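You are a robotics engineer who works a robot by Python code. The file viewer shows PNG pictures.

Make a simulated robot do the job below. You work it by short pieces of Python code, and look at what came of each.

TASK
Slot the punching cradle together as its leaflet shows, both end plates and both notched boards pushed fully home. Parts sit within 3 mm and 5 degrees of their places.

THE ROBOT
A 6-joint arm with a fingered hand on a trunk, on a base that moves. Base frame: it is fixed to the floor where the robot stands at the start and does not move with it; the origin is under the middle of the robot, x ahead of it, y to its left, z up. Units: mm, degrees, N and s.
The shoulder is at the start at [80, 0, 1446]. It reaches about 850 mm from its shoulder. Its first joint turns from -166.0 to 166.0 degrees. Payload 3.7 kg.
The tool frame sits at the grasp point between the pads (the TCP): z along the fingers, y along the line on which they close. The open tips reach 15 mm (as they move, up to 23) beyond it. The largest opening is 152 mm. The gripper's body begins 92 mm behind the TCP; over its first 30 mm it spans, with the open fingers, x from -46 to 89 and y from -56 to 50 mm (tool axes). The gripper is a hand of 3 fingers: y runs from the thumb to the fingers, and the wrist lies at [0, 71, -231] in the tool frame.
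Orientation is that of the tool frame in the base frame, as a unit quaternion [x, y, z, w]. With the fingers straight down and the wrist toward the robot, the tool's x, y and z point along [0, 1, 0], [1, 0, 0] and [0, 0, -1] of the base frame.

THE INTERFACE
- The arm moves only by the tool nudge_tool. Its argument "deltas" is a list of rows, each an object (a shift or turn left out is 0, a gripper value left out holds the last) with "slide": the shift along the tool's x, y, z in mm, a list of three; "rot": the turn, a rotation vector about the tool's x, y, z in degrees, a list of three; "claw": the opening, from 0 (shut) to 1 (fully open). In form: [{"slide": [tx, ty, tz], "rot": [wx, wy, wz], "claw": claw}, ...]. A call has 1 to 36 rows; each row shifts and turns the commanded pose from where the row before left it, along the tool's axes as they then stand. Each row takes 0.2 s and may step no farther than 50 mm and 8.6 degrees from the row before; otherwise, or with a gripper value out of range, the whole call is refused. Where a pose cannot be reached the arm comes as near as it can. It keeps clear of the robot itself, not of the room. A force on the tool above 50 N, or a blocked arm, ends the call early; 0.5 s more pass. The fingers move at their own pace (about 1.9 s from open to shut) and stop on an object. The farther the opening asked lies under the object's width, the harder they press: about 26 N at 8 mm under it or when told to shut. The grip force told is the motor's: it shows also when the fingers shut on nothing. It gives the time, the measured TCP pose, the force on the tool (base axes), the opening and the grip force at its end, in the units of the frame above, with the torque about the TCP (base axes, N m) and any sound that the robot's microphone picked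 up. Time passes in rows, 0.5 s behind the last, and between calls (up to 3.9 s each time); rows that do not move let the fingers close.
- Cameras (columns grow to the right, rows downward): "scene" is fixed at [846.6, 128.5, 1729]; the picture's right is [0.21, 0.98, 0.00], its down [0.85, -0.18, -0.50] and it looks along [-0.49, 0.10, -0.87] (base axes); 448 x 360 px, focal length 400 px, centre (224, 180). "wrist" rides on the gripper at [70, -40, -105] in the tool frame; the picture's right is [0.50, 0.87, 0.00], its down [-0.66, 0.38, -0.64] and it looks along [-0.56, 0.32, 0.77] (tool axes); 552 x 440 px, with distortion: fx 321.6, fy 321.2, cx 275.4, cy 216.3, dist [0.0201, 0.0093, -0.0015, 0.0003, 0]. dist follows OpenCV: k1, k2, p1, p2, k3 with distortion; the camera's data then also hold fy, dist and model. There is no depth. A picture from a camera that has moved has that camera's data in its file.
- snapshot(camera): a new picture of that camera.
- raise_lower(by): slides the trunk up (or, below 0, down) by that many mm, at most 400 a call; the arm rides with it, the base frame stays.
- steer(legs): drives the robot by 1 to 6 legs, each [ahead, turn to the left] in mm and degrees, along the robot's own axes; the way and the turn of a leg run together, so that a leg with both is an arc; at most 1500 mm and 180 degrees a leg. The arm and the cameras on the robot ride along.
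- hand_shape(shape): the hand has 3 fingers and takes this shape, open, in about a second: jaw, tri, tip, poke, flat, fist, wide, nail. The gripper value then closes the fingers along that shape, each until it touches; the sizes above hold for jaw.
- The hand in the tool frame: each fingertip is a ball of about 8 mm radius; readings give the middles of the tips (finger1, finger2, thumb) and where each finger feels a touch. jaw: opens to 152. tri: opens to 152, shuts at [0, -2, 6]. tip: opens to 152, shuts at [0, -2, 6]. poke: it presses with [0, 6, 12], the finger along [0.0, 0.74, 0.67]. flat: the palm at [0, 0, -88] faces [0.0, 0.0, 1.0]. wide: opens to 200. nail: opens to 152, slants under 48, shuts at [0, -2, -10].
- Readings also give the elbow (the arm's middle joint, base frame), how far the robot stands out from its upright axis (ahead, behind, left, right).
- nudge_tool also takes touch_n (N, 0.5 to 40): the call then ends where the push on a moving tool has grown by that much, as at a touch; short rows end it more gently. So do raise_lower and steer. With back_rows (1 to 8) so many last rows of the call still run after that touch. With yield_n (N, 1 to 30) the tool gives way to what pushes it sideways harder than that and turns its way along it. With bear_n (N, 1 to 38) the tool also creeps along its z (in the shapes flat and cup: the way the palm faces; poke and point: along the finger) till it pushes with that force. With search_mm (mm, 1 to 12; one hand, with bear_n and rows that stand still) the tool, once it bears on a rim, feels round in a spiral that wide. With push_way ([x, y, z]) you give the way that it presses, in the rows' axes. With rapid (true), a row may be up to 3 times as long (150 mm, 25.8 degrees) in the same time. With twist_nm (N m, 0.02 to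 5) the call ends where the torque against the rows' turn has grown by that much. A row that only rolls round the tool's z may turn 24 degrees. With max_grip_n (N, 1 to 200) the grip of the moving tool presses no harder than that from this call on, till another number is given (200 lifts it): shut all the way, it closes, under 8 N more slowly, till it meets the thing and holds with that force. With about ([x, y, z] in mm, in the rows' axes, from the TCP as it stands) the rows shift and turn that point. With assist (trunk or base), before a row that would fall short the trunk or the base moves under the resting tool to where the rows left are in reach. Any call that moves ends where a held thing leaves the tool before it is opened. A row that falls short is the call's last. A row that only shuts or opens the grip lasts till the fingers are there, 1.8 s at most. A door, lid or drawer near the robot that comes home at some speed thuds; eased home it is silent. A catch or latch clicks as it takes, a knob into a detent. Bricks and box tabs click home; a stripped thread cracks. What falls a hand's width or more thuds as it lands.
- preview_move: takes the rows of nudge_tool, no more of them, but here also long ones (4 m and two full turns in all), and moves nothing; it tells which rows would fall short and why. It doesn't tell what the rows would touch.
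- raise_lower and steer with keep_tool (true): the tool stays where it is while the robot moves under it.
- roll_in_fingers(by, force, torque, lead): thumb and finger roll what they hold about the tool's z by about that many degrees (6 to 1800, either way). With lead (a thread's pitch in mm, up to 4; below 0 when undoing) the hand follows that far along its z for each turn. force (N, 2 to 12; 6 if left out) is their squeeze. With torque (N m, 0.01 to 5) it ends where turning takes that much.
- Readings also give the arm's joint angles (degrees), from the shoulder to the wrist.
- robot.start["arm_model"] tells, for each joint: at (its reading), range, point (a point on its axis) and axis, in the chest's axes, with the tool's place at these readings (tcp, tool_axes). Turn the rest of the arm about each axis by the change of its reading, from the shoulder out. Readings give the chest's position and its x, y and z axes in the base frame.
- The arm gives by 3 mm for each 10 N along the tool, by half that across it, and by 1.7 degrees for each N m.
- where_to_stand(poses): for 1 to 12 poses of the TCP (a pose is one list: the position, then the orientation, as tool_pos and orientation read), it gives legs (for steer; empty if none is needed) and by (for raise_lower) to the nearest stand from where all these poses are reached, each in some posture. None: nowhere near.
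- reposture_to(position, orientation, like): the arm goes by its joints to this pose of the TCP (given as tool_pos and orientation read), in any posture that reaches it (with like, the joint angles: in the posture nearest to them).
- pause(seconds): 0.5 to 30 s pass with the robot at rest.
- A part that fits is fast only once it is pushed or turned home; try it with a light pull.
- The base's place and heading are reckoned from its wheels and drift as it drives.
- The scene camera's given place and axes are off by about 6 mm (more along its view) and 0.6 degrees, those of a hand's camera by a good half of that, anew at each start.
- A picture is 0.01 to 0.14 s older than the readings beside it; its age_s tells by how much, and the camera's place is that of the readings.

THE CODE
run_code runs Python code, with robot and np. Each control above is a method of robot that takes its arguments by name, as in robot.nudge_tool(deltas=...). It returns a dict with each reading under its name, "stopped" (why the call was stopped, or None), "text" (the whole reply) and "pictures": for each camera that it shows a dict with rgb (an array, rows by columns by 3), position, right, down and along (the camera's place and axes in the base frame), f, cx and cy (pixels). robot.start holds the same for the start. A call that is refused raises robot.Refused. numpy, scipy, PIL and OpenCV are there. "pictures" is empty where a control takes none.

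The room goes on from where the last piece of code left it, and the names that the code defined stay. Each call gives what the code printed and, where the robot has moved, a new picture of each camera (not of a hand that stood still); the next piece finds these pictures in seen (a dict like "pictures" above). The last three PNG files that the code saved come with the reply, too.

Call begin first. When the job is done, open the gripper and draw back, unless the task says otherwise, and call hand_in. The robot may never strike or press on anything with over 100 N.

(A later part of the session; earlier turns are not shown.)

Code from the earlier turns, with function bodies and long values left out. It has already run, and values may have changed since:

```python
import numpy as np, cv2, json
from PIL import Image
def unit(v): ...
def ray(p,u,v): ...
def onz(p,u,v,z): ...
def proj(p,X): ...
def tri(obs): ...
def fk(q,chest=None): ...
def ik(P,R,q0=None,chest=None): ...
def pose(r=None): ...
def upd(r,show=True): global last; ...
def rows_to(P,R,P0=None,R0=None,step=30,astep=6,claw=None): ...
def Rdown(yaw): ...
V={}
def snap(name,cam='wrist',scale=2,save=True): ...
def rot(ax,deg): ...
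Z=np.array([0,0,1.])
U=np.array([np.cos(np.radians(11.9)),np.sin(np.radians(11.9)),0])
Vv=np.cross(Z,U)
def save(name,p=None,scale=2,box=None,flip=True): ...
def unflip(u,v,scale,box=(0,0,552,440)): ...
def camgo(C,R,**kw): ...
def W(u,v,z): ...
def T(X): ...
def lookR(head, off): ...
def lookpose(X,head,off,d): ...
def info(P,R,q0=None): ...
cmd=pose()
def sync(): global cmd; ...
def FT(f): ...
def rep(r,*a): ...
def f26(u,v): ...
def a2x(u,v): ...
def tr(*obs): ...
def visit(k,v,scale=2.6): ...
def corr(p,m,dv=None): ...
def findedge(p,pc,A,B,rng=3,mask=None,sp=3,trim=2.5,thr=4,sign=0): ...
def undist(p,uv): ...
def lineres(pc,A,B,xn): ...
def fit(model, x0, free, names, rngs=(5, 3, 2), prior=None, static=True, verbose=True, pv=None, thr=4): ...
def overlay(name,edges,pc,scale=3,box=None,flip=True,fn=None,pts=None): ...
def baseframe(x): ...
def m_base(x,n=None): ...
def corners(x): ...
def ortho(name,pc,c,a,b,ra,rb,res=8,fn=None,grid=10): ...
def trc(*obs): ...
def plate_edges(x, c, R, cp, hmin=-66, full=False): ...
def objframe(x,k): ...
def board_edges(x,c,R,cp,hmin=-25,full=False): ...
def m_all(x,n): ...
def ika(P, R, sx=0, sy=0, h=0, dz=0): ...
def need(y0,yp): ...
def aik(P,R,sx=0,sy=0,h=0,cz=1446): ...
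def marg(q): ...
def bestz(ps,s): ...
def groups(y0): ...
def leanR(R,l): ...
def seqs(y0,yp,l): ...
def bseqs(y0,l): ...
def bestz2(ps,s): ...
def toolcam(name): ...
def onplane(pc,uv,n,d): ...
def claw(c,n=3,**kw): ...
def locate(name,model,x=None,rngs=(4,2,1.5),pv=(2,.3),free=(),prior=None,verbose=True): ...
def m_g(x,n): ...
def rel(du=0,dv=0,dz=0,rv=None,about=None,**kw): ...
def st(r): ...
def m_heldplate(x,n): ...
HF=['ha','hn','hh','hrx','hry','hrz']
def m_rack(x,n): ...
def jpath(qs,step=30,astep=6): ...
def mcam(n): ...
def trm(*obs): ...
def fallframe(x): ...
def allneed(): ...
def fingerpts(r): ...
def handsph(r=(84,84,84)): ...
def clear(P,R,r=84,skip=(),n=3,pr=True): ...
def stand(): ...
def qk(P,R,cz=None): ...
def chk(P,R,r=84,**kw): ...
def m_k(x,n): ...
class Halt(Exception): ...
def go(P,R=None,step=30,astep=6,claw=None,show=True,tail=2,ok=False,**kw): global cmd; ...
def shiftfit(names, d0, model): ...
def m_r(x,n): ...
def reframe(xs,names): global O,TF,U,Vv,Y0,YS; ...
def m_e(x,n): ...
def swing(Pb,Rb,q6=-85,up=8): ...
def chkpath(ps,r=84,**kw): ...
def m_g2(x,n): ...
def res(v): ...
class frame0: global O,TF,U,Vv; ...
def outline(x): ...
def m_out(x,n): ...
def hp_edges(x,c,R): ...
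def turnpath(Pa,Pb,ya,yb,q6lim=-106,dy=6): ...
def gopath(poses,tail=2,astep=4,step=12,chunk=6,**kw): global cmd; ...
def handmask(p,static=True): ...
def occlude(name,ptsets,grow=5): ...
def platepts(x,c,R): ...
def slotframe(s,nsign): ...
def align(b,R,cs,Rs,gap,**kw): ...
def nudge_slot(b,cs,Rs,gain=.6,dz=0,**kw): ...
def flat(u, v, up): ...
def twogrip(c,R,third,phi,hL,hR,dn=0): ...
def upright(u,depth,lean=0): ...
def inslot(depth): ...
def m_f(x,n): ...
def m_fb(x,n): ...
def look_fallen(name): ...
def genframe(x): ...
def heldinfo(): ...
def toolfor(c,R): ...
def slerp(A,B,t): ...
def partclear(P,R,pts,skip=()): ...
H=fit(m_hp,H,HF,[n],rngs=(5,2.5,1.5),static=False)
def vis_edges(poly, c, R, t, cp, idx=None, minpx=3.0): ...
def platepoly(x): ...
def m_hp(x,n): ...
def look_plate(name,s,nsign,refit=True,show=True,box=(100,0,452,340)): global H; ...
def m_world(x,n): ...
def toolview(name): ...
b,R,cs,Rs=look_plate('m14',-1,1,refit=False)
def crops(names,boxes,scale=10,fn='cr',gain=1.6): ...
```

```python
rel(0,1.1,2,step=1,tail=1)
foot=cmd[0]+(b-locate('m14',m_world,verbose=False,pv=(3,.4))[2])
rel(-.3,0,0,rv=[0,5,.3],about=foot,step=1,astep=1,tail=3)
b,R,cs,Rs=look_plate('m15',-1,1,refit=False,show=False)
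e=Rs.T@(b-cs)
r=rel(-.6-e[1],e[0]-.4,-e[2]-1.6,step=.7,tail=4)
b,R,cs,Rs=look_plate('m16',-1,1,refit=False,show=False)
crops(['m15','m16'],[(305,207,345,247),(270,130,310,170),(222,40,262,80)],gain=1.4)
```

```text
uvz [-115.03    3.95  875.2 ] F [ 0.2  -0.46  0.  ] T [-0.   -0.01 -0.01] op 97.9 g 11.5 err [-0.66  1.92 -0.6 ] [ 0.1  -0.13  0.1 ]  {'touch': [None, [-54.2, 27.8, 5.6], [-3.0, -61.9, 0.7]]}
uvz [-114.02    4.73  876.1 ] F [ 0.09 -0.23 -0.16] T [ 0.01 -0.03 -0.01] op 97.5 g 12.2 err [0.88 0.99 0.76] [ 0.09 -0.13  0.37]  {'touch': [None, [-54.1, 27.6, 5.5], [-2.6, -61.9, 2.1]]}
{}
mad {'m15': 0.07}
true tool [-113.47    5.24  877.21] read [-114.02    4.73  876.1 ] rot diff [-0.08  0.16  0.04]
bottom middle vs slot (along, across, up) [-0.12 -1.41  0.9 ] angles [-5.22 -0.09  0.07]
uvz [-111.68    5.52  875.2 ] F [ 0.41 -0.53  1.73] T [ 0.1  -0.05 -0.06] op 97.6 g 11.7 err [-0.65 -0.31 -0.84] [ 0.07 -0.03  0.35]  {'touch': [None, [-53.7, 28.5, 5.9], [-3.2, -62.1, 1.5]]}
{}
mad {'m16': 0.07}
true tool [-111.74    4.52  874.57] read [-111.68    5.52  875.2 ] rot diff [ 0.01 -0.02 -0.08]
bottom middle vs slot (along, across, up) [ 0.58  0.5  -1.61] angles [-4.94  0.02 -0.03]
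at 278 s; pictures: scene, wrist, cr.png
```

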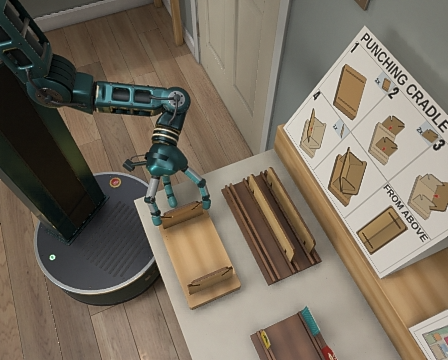

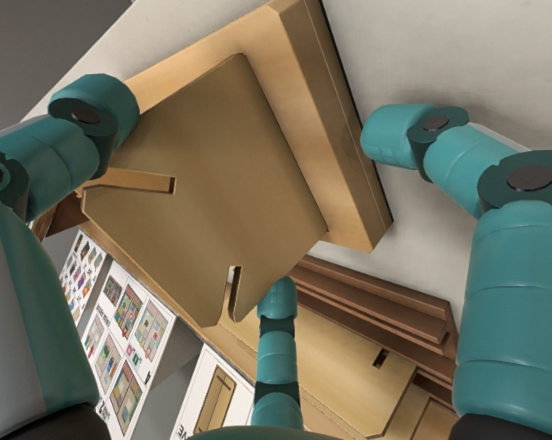

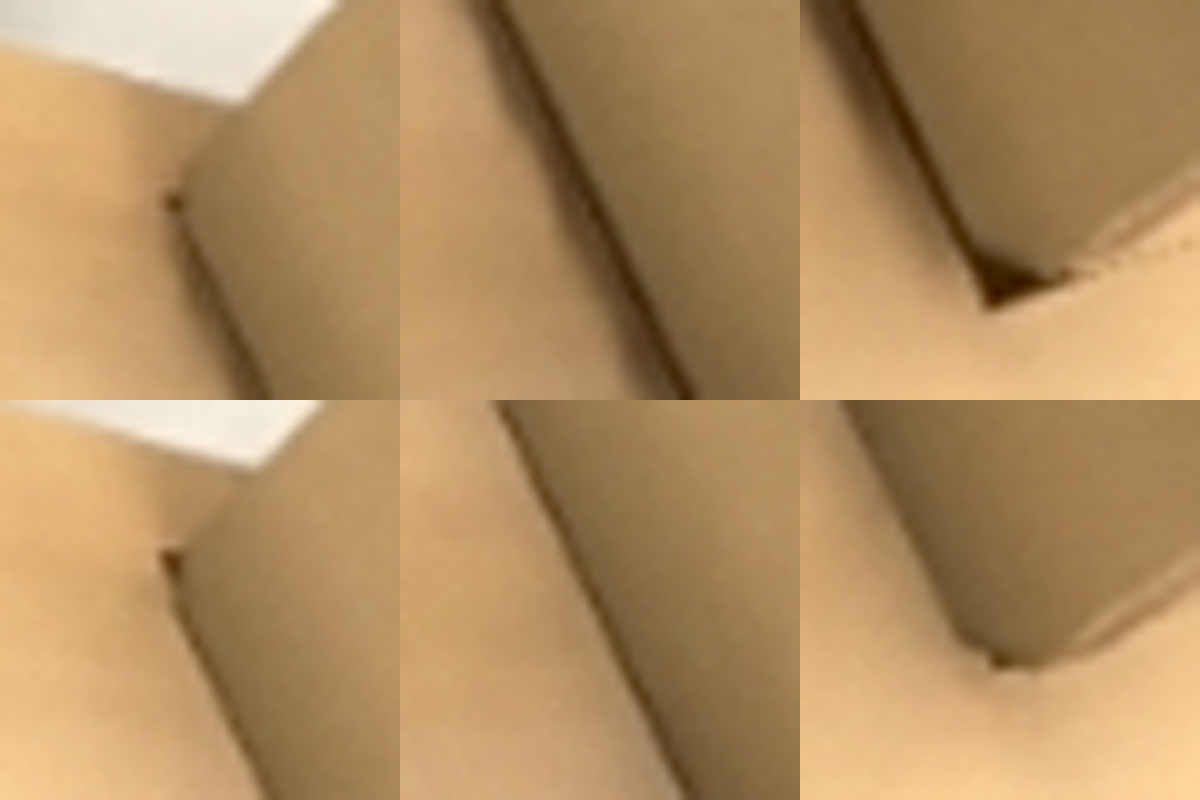

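```python
def footpt(b,nm): return cmd[0]+(b-locate(nm,m_world,verbose=False,pv=(3,.4))[2])
foot=footpt(b,'m16')
r=rel(.4,.4,-.2,rv=[0,0,.7],about=foot+Vv*48,step=.3,astep=.2,tail=4)
b,R,cs,Rs=look_plate('m17',-1,1,refit=False,show=False)
crops(['m16','m17'],[(305,207,345,247),(270,130,310,170),(222,40,262,80)],gain=1.4)
```

```text
uvz [-109.87    4.47  874.1 ] F [ 0.25 -0.03  0.79] T [ 0.06 -0.02  0.01] op 97.5 g 11.9 err [-1.45  0.81  0.06] [-0.12  0.04  0.55]  {'touch': [None, [-54.1, 27.6, 5.6], [-3.3, -60.8, 2.2]]}
{}
mad {'m17': 0.07}
true tool [-110.87    4.49  874.61] read [-109.87    4.47  874.1 ] rot diff [-0.13 -0.15 -0.15]
bottom middle vs slot (along, across, up) [ 0.4   1.47 -1.48] angles [-4.74  0.05  0.4 ]
at 281 s; pictures: scene, wrist, cr.png
```

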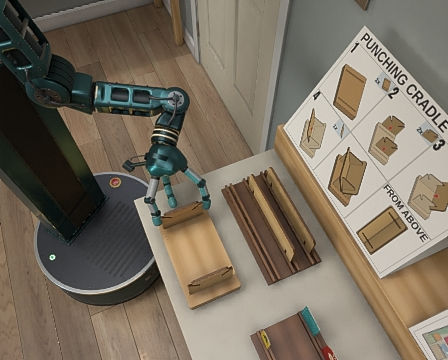

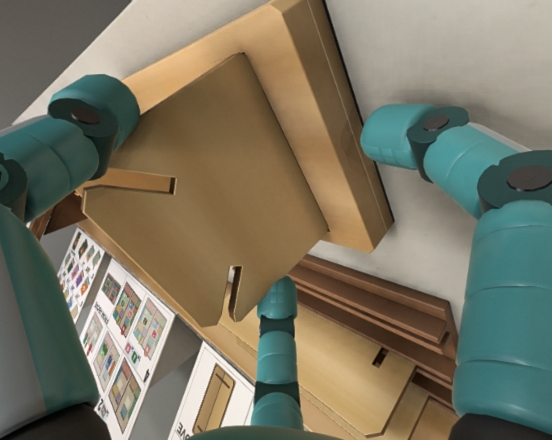

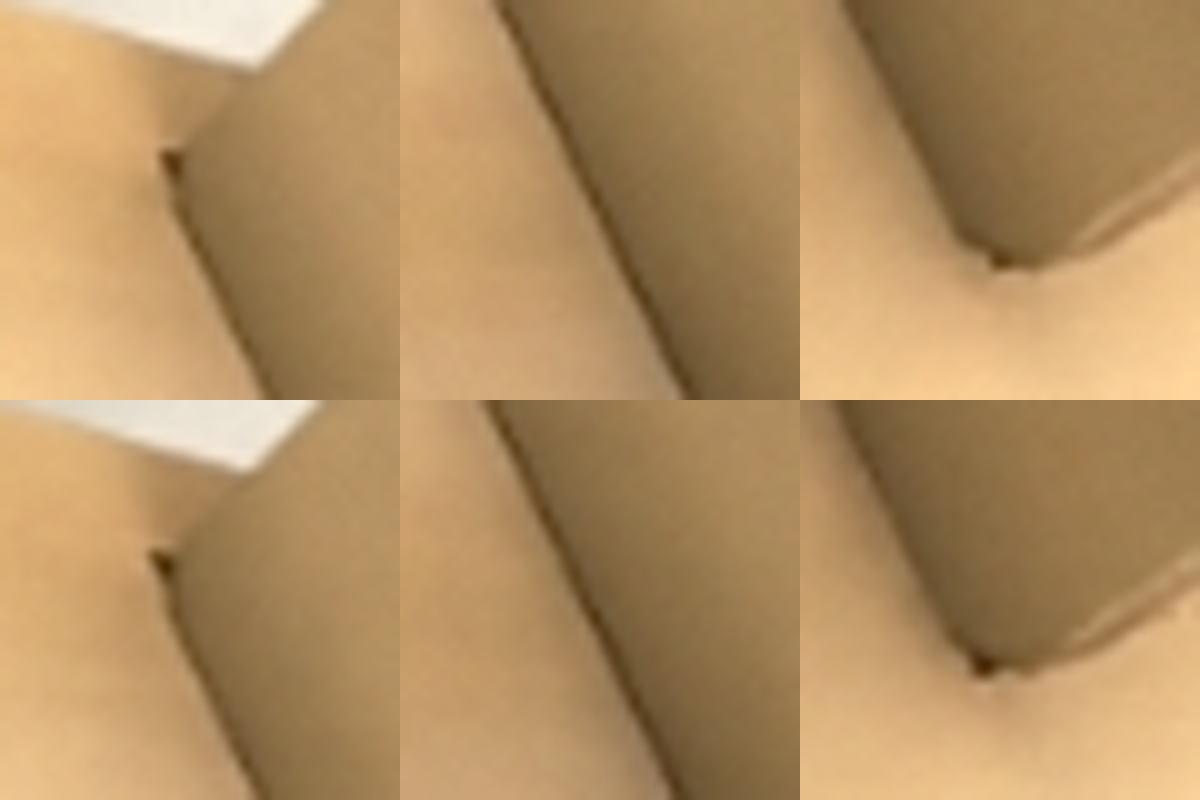

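```python
def meanft(n=4):
    F=[];Tq=[]
    for i in range(n):
        r=upd(robot.nudge_tool(deltas=[{}]),False);F.append(FT(r['mean force']));Tq.append(FT(r['ft_torque']))
    return np.mean(F,0),np.mean(Tq,0)
foot=footpt(b,'m17')
rel(0,0,3.5,step=1,tail=0,show=False)
rel(-3,0,0,rv=[0,-4,0],about=foot+Z*3.5,step=1,astep=1,tail=3)
F0,T0=meanft(3);print('free',F0,T0)
b,R,cs,Rs=look_plate('m18',-1,1,refit=(3,1.5),show=False)
e=Rs.T@(b-cs)
r=rel(0,0,-e[2]-2.5,step=.7,tail=2)
F,Tq=meanft(3);print('press',F-F0,Tq-T0,'r_v %.0f'%(((Tq-T0)[0]*1000-31*(F-F0)[1])/(F-F0)[2]))
b,R,cs,Rs=look_plate('m19',-1,1,refit=(2,1.5),show=False)
crops(['m18','m19'],[(305,207,345,247),(270,130,310,170),(222,40,262,80)],gain=1.4)
```

```text
uvz [-117.19    3.94  875.2 ] F [-0.03 -0.3  -0.3 ] T [-0.02 -0.01 -0.01] op 98.0 g 12.0 err [0.61 1.34 0.49] [0.1  0.03 0.08]  {'touch': [None, [-53.9, 28.2, 5.2], [-3.0, -61.9, 2.4]]}
free [ 0.03 -0.09 -0.45] [ 0.    0.02 -0.02]
{'ha': '-1.52±0.06', 'hn': '-1.44±0.17', 'hh': '-2.37±0.04', 'hrx': '0.43±0.12', 'hry': '-3.21±0.05', 'hrz': '-0.23±0.14'}
mad {'m18t': 0.3}
{}
mad {'m18': 0.09}
true tool [-115.49    4.4   874.76] read [-117.12    3.82  875.2 ] rot diff [-0.11 -0.04 -0.13]
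bottom middle vs slot (along, across, up) [ 1.24 -2.66  0.61] angles [-1.96 -0.83  0.24]
uvz [-116.2     4.64  873.  ] F [0.15 0.25 2.17] T [ 0.14 -0.04 -0.01] op 97.4 g 11.6 err [-0.37  0.65 -0.42] [-0.27  0.1   0.03]  {'touch': [None, [-53.9, 28.6, 6.3], [-2.4, -60.7, 1.7]]}
press [0.09 0.42 2.6 ] [ 0.13 -0.07  0.01] r_v 46
{'ha': '-1.63±0.05', 'hn': '-1.40±0.15', 'hh': '-1.97±0.04', 'hrx': '1.19±0.11', 'hry': '-2.81±0.05', 'hrz': '0.14±0.10'}
mad {'m19t': 0.12}
{}
mad {'m19': 0.11}
true tool [-116.      4.85  872.98] read [-116.23    4.54  872.9 ] rot diff [-0.2  -0.09 -0.14]
bottom middle vs slot (along, across, up) [-0.07 -1.92 -0.73] angles [-1.07 -0.14  0.63]
at 290 s; pictures: scene, wrist, cr.png
```

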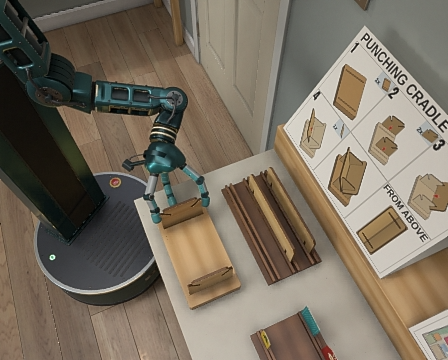

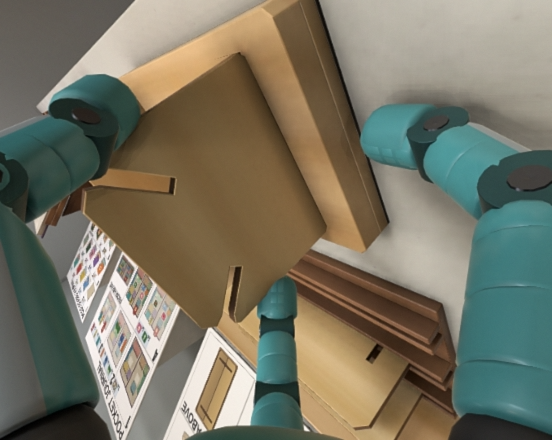

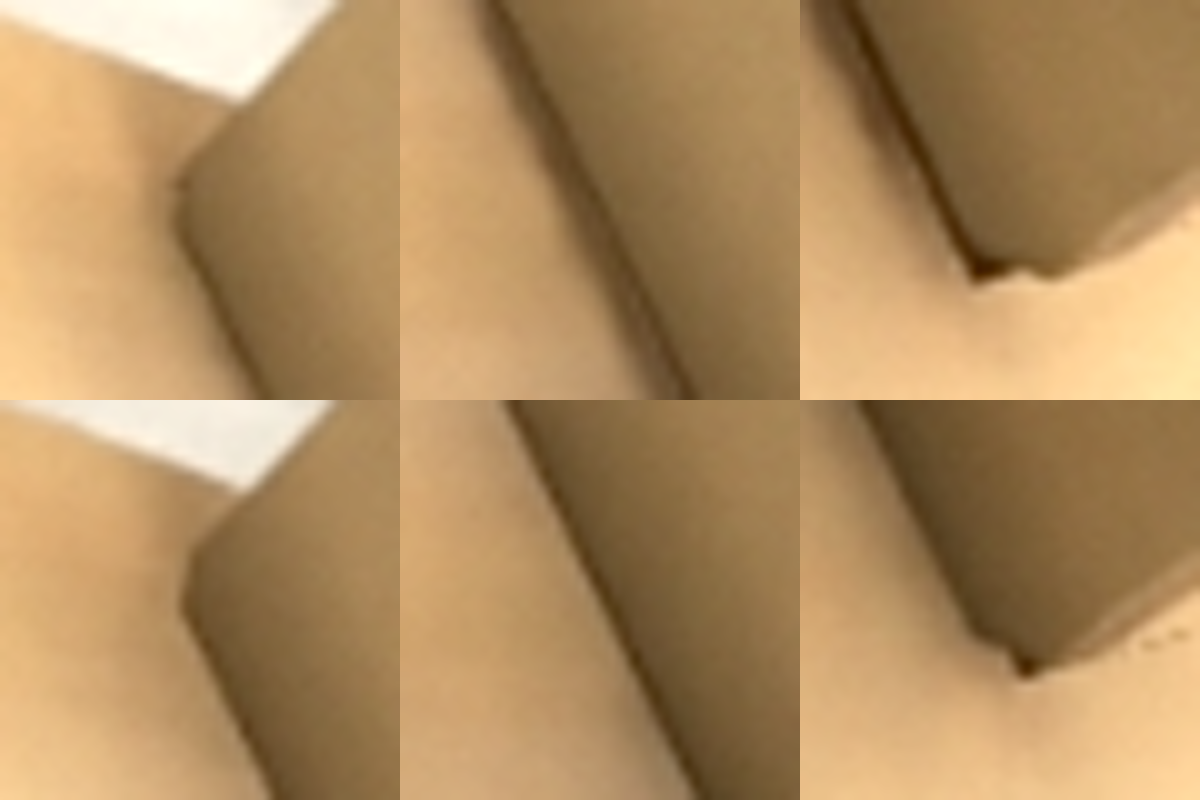

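```python
foot=footpt(b,'m19')
r=rel(0,0,0,rv=[.9,0,0],about=foot,step=.5,astep=.3,tail=2)
F,Tq=meanft(3);print('press',F-F0,Tq-T0,'r_v %.0f'%(((Tq-T0)[0]*1000-31*(F-F0)[1])/(F-F0)[2]))
if (F-F0)[2]<2:
    r=rel(0,0,-.7,step=.5,tail=2)
    F,Tq=meanft(3);print('press',F-F0,Tq-T0,'r_v %.0f'%(((Tq-T0)[0]*1000-31*(F-F0)[1])/(F-F0)[2]))
b,R,cs,Rs=look_plate('m20',-1,1,refit=(2,1.5),show=True)
```

```text
uvz [-116.63    3.71  873.9 ] F [-0.01  0.24  0.9 ] T [ 0.08 -0.03  0.  ] op 97.9 g 12.5 err [ 0.05  1.09 -1.36] [ 0.26 -0.12  0.1 ]  {'touch': [None, [-53.4, 28.5, 5.7], [-3.3, -61.1, 1.7]]}
press [0.07 0.3  1.17] [ 0.04 -0.04  0.02] r_v 29
uvz [-117.84    3.38  873.1 ] F [0.   0.05 2.39] T [ 0.09 -0.07 -0.01] op 97.7 g 11.8 err [ 1.26  1.42 -1.26] [0.1  0.13 0.09]  {'touch': [None, [-53.5, 27.9, 5.8], [-3.0, -60.7, 2.9]]}
press [ 0.11 -0.02  3.29] [ 0.07 -0.1   0.01] r_v 22
{'ha': '-1.58±0.05', 'hn': '-1.32±0.15', 'hh': '-1.82±0.04', 'hrx': '1.36±0.11', 'hry': '-3.12±0.05', 'hrz': '0.36±0.10'}
mad {'m20t': 0.14}
{}
mad {'m20': 0.1}
true tool [-116.26    4.61  872.46] read [-117.91    3.5   873.1 ] rot diff [-0.18  0.05 -0.2 ]
bottom middle vs slot (along, across, up) [ 0.42 -1.88 -1.14] angles [-1.    0.11  0.74]
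at 297 s; pictures: scene, wrist, m20o.png
```

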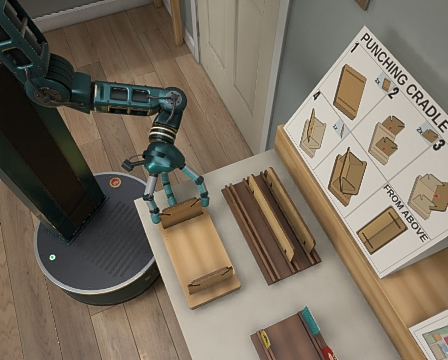

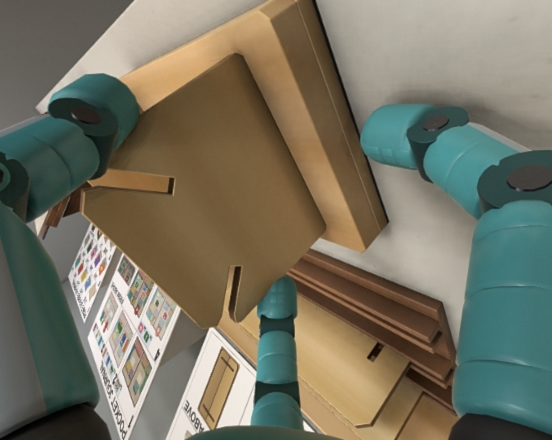

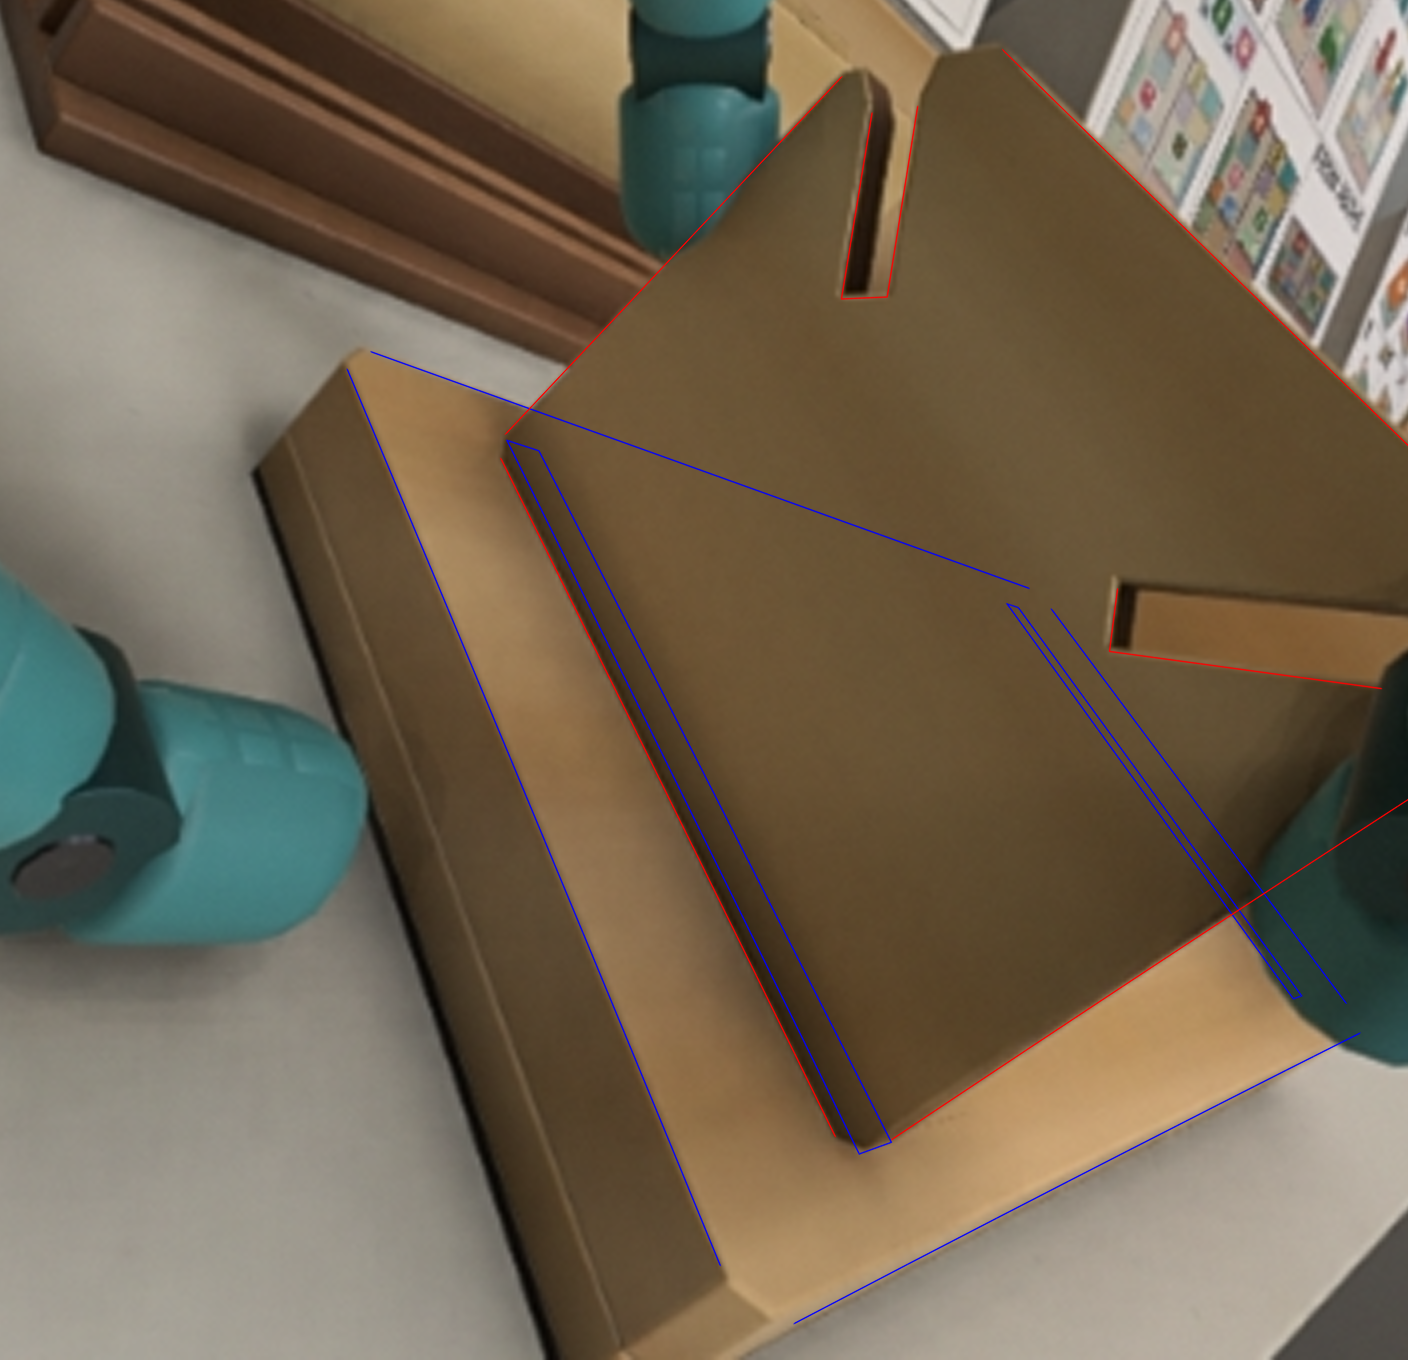

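```python
import inspect
print(T(cmd['P']) if isinstance(cmd,dict) and 'P' in cmd else cmd)
print(meanft(2))
rel(dz=2.0,step=1)
print(meanft(2))
b,R_,cs,Rs=look_plate('n1',-1,1,refit=True)
heldinfo()
crops(['n1'],[(305,207,345,247),(270,130,310,170),(222,40,262,80)],gain=1.4)
```

```text
(array([392.  , 117.07, 871.84]), array([[-0.45, -0.54,  0.71],
       [-0.68,  0.72,  0.11],
       [-0.57, -0.43, -0.7 ]]))
(array([ 0.24, -0.14,  2.56]), array([ 0.08, -0.08,  0.  ]))
uvz [-117.23    5.08  873.6 ] F [-0.14 -0.13 -0.37] T [ 0.01 -0.02  0.04] op 97.7 g 11.8 err [ 0.65 -0.29  0.24] [ 0.32 -0.08  0.24]  {'touch': [None, [-54.1, 28.1, 6.6], [-3.2, -60.6, 2.0]]}
(array([0.26, 0.02, 0.1 ]), array([-0.  ,  0.01, -0.01]))
{'ha': '-1.85±0.05', 'hn': '-1.74±0.15', 'hh': '-2.13±0.04', 'hrx': '1.45±0.11', 'hry': '-3.40±0.05', 'hrz': '0.04±0.10'}
mad {'n1t': 0.13}
{}
mad {'n1': 0.21}
true tool [-119.31    4.49  873.25] read [-117.23    5.08  873.7 ] rot diff [ 0.02  0.04 -0.02]
bottom middle vs slot (along, across, up) [ 0.69 -5.35 -0.73] angles [-1.12 -0.2   0.45]
tips in plate frame [array([  5.4, -52.7, -90.9]), array([-56.3,  -0.3, -39.7]), array([ 55.6,   0.1, -28.8])] phi 43.3
at 302 s; pictures: scene, wrist, n1o.png, cr.png
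```

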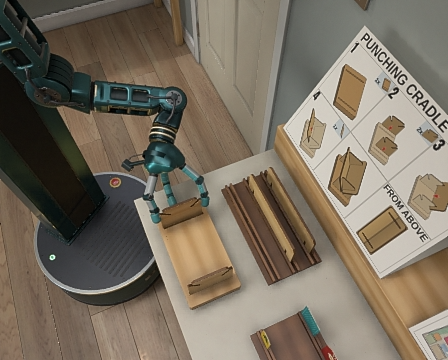

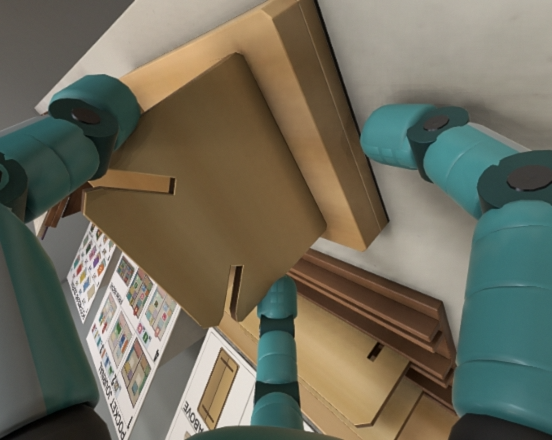

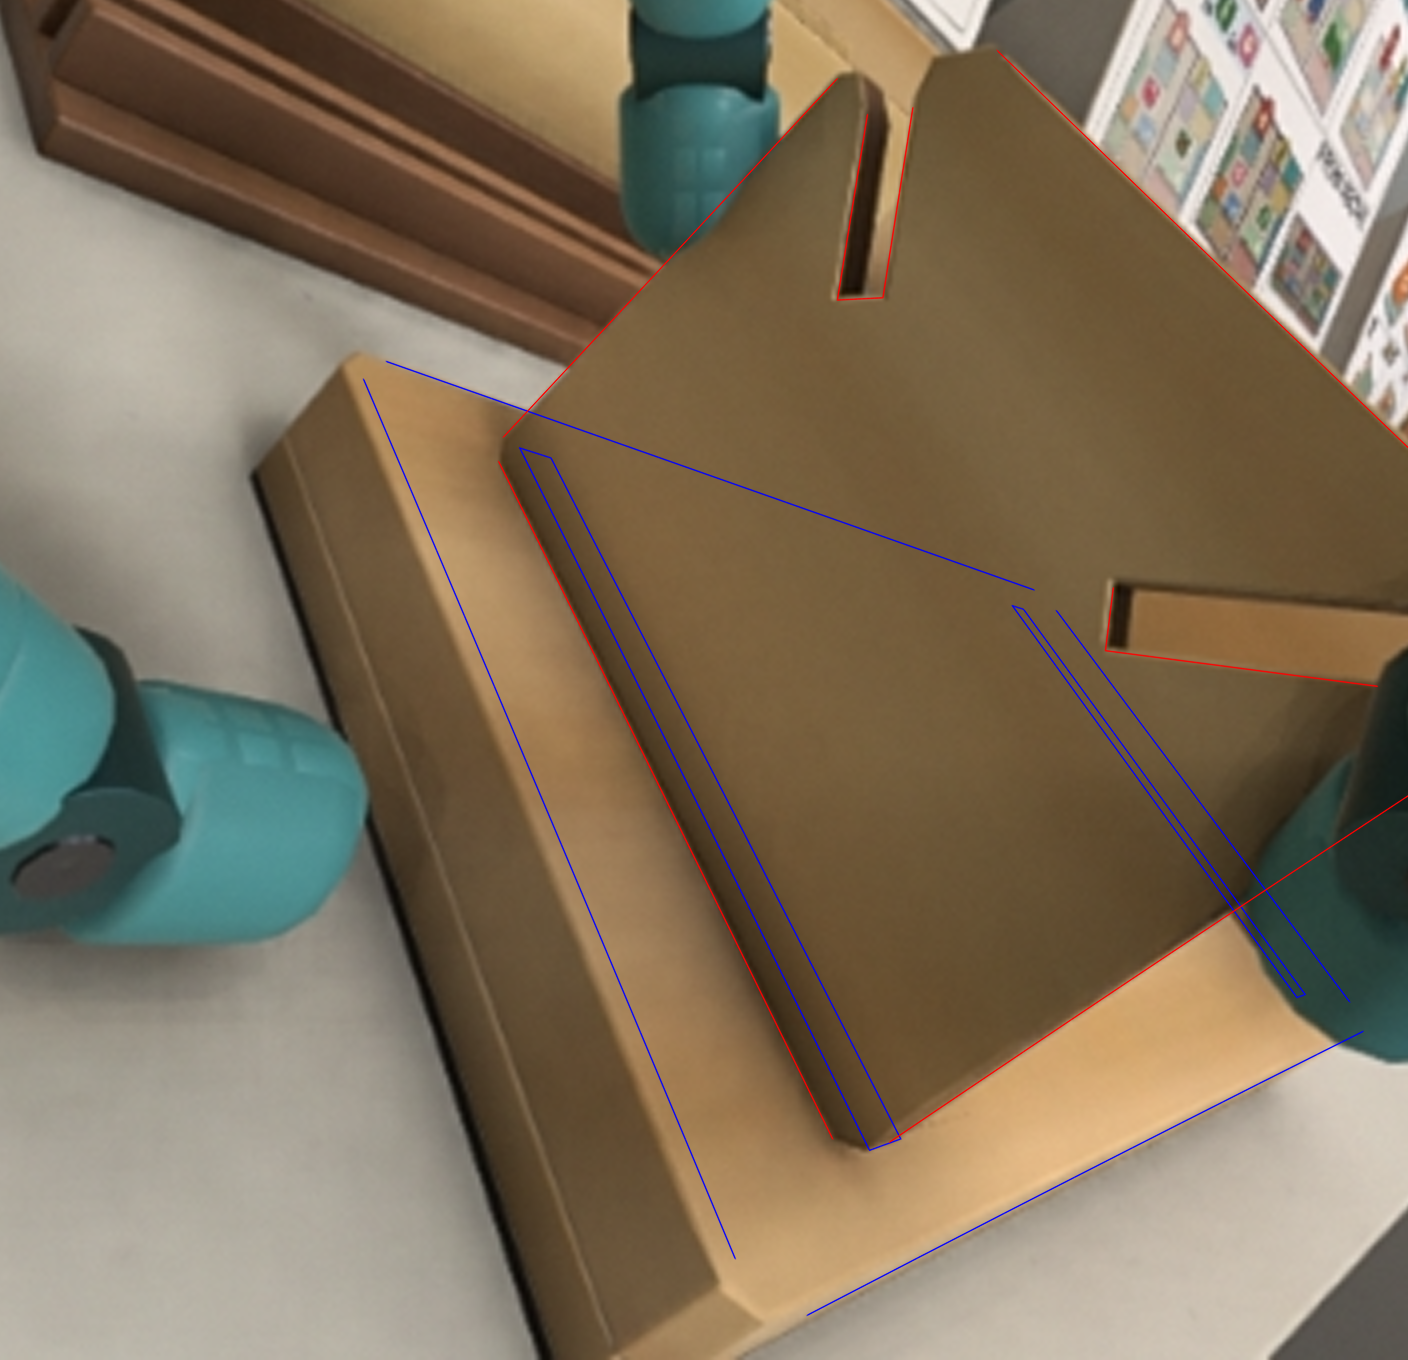

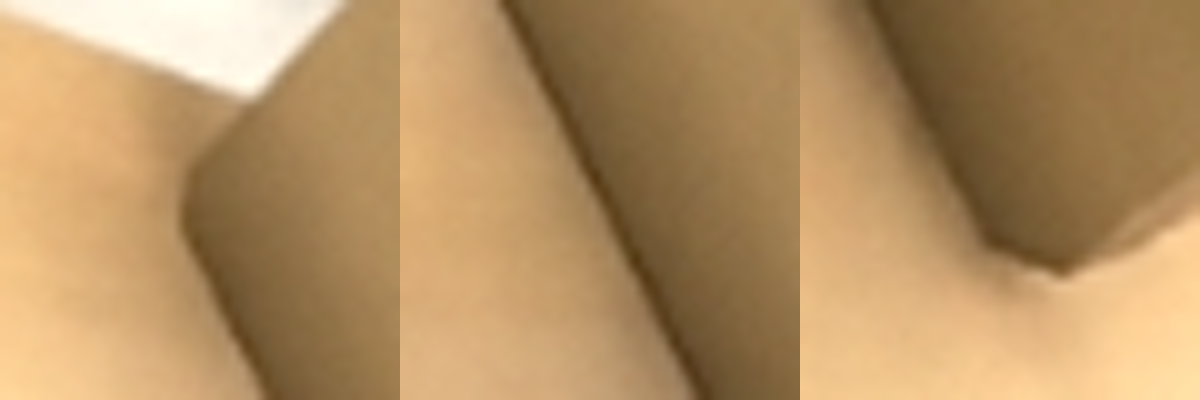

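```python
rel(dz=1.5,step=1)
rel(du=6.0,step=2)
print(meanft(2))
b,R_,cs,Rs=look_plate('n2',-1,1,refit=True)
crops(['n2'],[(305,207,345,247),(270,130,310,170),(222,40,262,80)],gain=1.4)
```

```text
uvz [-117.53    3.82  875.9 ] F [ 0.18 -0.14 -0.28] T [0.02 0.01 0.02] op 98.1 g 11.9 err [ 0.95  0.98 -0.56] [ 0.32 -0.08  0.24]  {'touch': [None, [-53.6, 27.4, 5.8], [-2.5, -61.2, 2.4]]}
uvz [-110.27    4.97  875.2 ] F [ 0.07  0.38 -0.3 ] T [ 0.    0.02 -0.02] op 98.1 g 12.5 err [-0.31 -0.18  0.14] [ 0.32 -0.08  0.24]  {'touch': [None, [-54.7, 28.6, 5.4], [-3.2, -61.1, 2.3]]}
(array([ 0.16,  0.08, -0.49]), array([-0., -0.,  0.]))
{'ha': '-1.84±0.05', 'hn': '-1.60±0.15', 'hh': '-2.24±0.03', 'hrx': '1.71±0.11', 'hry': '-3.41±0.05', 'hrz': '0.36±0.10'}
mad {'n2t': 0.16}
{}
mad {'n2': 0.15}
true tool [-110.37    5.15  874.83] read [-110.29    4.88  875.1 ] rot diff [-0.05  0.04  0.06]
bottom middle vs slot (along, across, up) [0.   4.11 0.72] angles [-0.85 -0.27  0.84]
at 306 s; pictures: scene, wrist, n2o.png, cr.png
```

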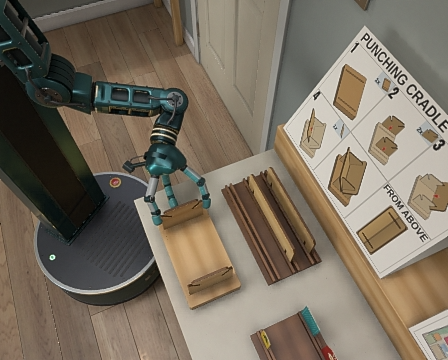

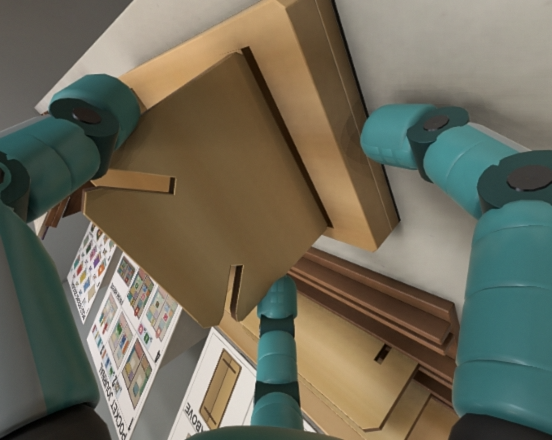

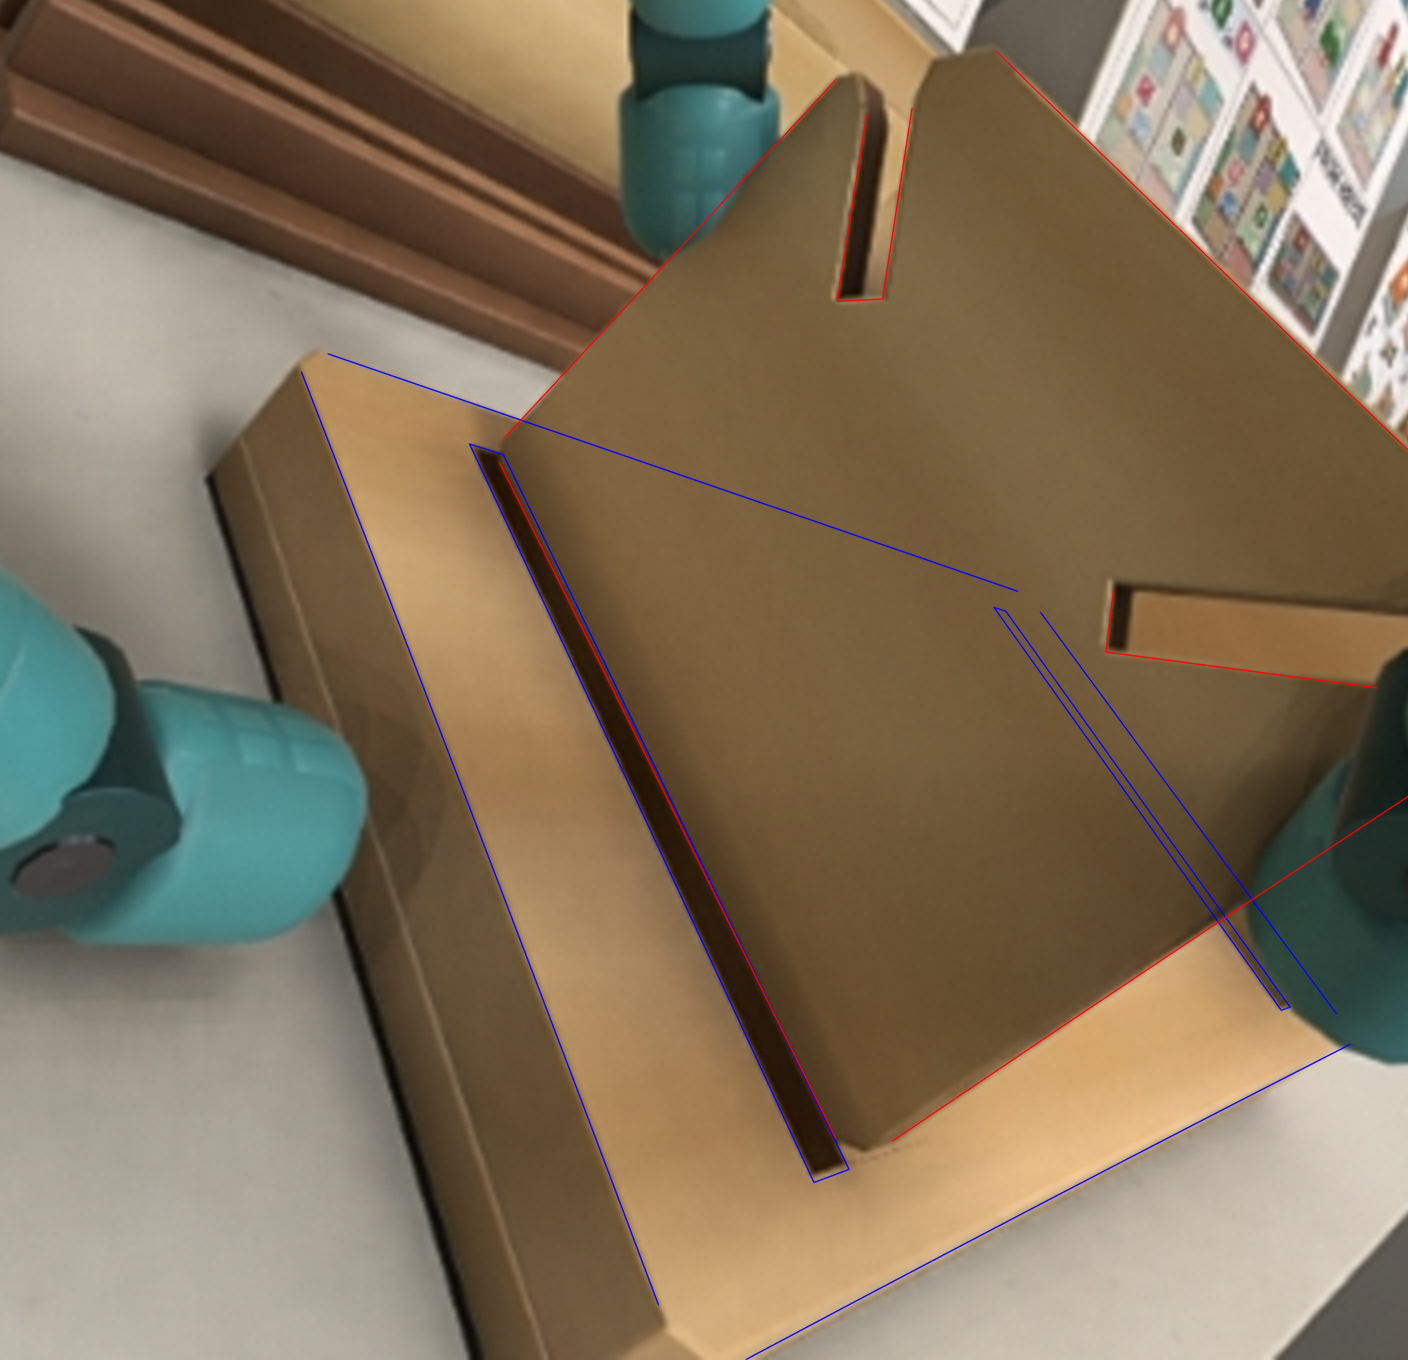

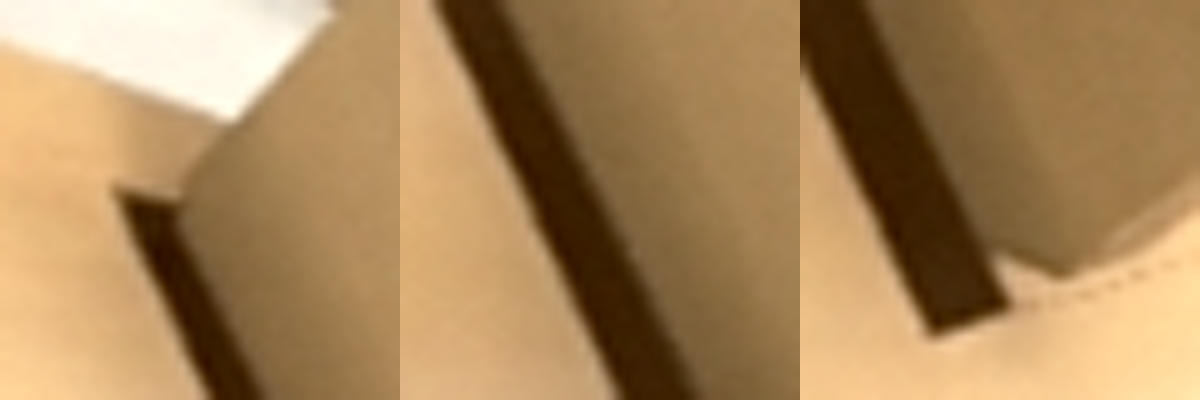

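```python
rel(dz=-2.5,step=0.7,touch_n=2,ok=True)
print(meanft(2))
b,R_,cs,Rs=look_plate('n3',-1,1,refit=True,show=False)
crops(['n2','n3'],[(305,207,345,247),(270,130,310,170),(222,40,262,80)],gain=1.4)
```

```text
uvz [-110.4     4.39  872.9 ] F [0.11 0.09 1.29] T [ 0.09 -0.03  0.02] op 97.5 g 12.0 err [-0.17  0.4  -0.06] [ 0.1  -0.01  0.14]  {'touch': [None, [-53.7, 28.0, 6.6], [-2.9, -60.5, 2.0]]}
(array([-0.04, -0.03,  1.31]), array([ 0.1 , -0.04,  0.04]))
{'ha': '-1.93±0.05', 'hn': '-1.80±0.15', 'hh': '-1.96±0.03', 'hrx': '2.33±0.11', 'hry': '-3.28±0.05', 'hrz': '0.54±0.10'}
mad {'n3t': 0.19}
{}
mad {'n3': 0.12}
true tool [-110.      5.2   872.96] read [-110.43    4.29  872.8 ] rot diff [-0.16  0.09 -0.1 ]
bottom middle vs slot (along, across, up) [-0.35  5.24 -0.85] angles [-0.2  -0.02  0.94]
at 309 s; pictures: scene, wrist, cr.png
```

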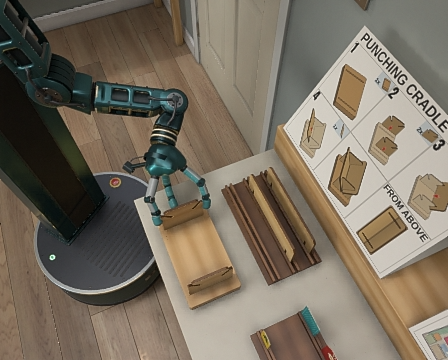

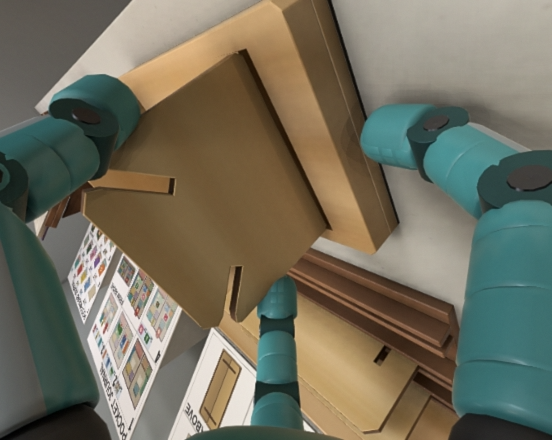

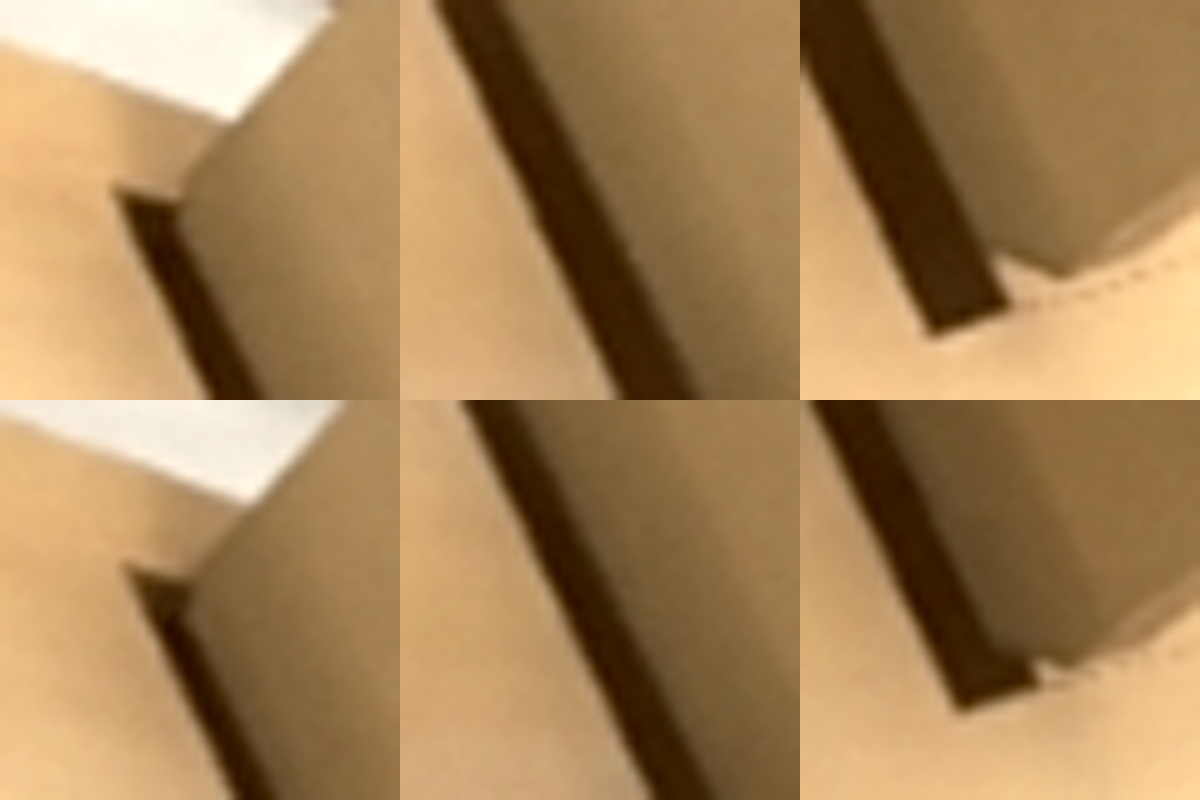

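```python
x_,pc_,Pt_,Rt_=locate('n3',m_world)
print(cs, T(cs), Rs)
import scipy.ndimage as ndi
def gapprof(name,pc,alongs=(-45,-30,-10,10,30,45)):
    img=V[name]['rgb'].astype(float).mean(2)
    a_=Rs[:,0]; n_=np.cross(Z,a_); 
    if n_@U<0: n_=-n_
    if a_@Vv<0: a_=-a_
    out=[]
    t=np.arange(-9,7,0.05)
    for al in alongs:
        pr=[]
        for d in np.arange(-3,3.1,0.5):
            pts=cs+a_*(al+d)+np.outer(t,n_)
            px=proj(pc,pts)
            pr.append(ndi.map_coordinates(img,[px[:,1],px[:,0]],order=1))
        pr=np.mean(pr,0); g=np.gradient(ndi.gaussian_filter1d(pr,4))
        i0=np.argmin(g); i1=i0+np.argmax(g[i0:])
        out.append((al,round(t[i0],2),round(t[i1],2),round(t[i1]-t[i0],2),int(pr.min())))
    for o in out: print(o)
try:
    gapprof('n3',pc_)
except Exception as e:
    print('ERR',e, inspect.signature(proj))
```

```text
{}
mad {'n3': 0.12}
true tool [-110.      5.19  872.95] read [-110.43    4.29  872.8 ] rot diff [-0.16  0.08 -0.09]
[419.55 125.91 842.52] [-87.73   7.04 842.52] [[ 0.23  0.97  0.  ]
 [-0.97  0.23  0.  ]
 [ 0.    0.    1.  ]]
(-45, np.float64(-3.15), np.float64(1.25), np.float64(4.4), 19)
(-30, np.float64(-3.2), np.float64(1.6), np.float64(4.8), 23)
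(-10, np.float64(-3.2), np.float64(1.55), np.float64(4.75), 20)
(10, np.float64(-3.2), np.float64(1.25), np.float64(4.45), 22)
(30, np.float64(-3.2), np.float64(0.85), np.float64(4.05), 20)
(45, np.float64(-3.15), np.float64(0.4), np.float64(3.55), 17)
at 309 s; pictures: none, as the robot has not moved
```

```python
rel(dz=2.2,step=1)
b,R_,cs,Rs=look_plate('n4',-1,1,refit=True,show=False)
x_,pc_,Pt_,Rt_=locate('n4',m_world,verbose=False); gapprof('n4',pc_)
```

```text
uvz [-110.11    3.91  875.3 ] F [ 0.09 -0.03 -0.46] T [-0.01  0.   -0.03] op 97.6 g 11.4 err [-0.47  0.89 -0.26] [ 0.24 -0.2   0.2 ]  {'touch': [None, [-54.0, 27.6, 5.9], [-2.6, -60.9, 1.9]]}
{'ha': '-1.91±0.05', 'hn': '-1.89±0.15', 'hh': '-2.14±0.03', 'hrx': '1.92±0.11', 'hry': '-3.51±0.05', 'hrz': '0.23±0.10'}
mad {'n4t': 0.14}
{}
mad {'n4': 0.17}
true tool [-110.35    4.84  874.9 ] read [-110.11    3.91  875.3 ] rot diff [-0.22 -0.08 -0.05]
bottom middle vs slot (along, across, up) [0.5  4.16 0.9 ] angles [-0.64 -0.46  0.64]
(-45, np.float64(-3.1), np.float64(3.4), np.float64(6.5), 20)
(-30, np.float64(-3.1), np.float64(3.5), np.float64(6.6), 23)
(-10, np.float64(-3.15), np.float64(3.25), np.float64(6.4), 20)
(10, np.float64(-3.15), np.float64(2.7), np.float64(5.85), 23)
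(30, np.float64(-3.15), np.float64(2.15), np.float64(5.3), 21)
(45, np.float64(-3.1), np.float64(1.65), np.float64(4.75), 17)
at 310 s; pictures: scene, wrist
```

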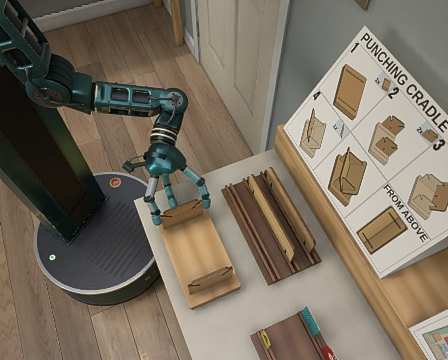

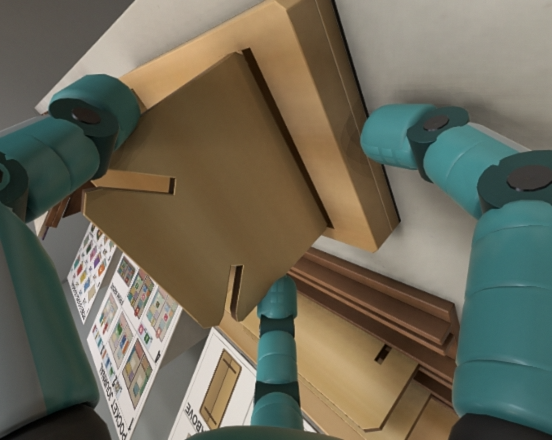

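```python
fp=footpt(b,'n4'); print(T(fp))
rel(du=-2.3,rv=[0,0,-0.75],about=fp,step=1)
b,R_,cs,Rs=look_plate('n5',-1,1,refit=True,show=False)
x_,pc_,Pt_,Rt_=locate('n5',m_world,verbose=False); gapprof('n5',pc_)
```

```text
[-83.8    6.48 843.56]
uvz [-112.78    4.34  875.2 ] F [-0.22  0.05 -0.52] T [0.01 0.05 0.03] op 97.6 g 11.5 err [-0.12  0.81 -0.16] [ 0.37 -0.23  0.34]  {'touch': [None, [-54.1, 27.3, 5.6], [-3.4, -61.1, 1.9]]}
{'ha': '-2.05±0.05', 'hn': '-1.62±0.14', 'hh': '-2.23±0.03', 'hrx': '1.79±0.11', 'hry': '-3.58±0.05', 'hrz': '0.32±0.10'}
mad {'n5t': 0.14}
{}
mad {'n5': 0.18}
true tool [-112.79    4.27  875.55] read [-112.78    4.34  875.2 ] rot diff [ 0.01 -0.06 -0.07]
bottom middle vs slot (along, across, up) [1.39 1.8  1.44] angles [-0.82 -0.42 -0.19]
(-45, np.float64(-3.1), np.float64(1.2), np.float64(4.3), 21)
(-30, np.float64(-3.1), np.float64(1.5), np.float64(4.6), 25)
(-10, np.float64(-3.1), np.float64(1.5), np.float64(4.6), 21)
(10, np.float64(-3.1), np.float64(1.25), np.float64(4.35), 24)
(30, np.float64(-3.1), np.float64(1.15), np.float64(4.25), 23)
(45, np.float64(-3.1), np.float64(0.9), np.float64(4.0), 17)
at 312 s; pictures: scene, wrist
```

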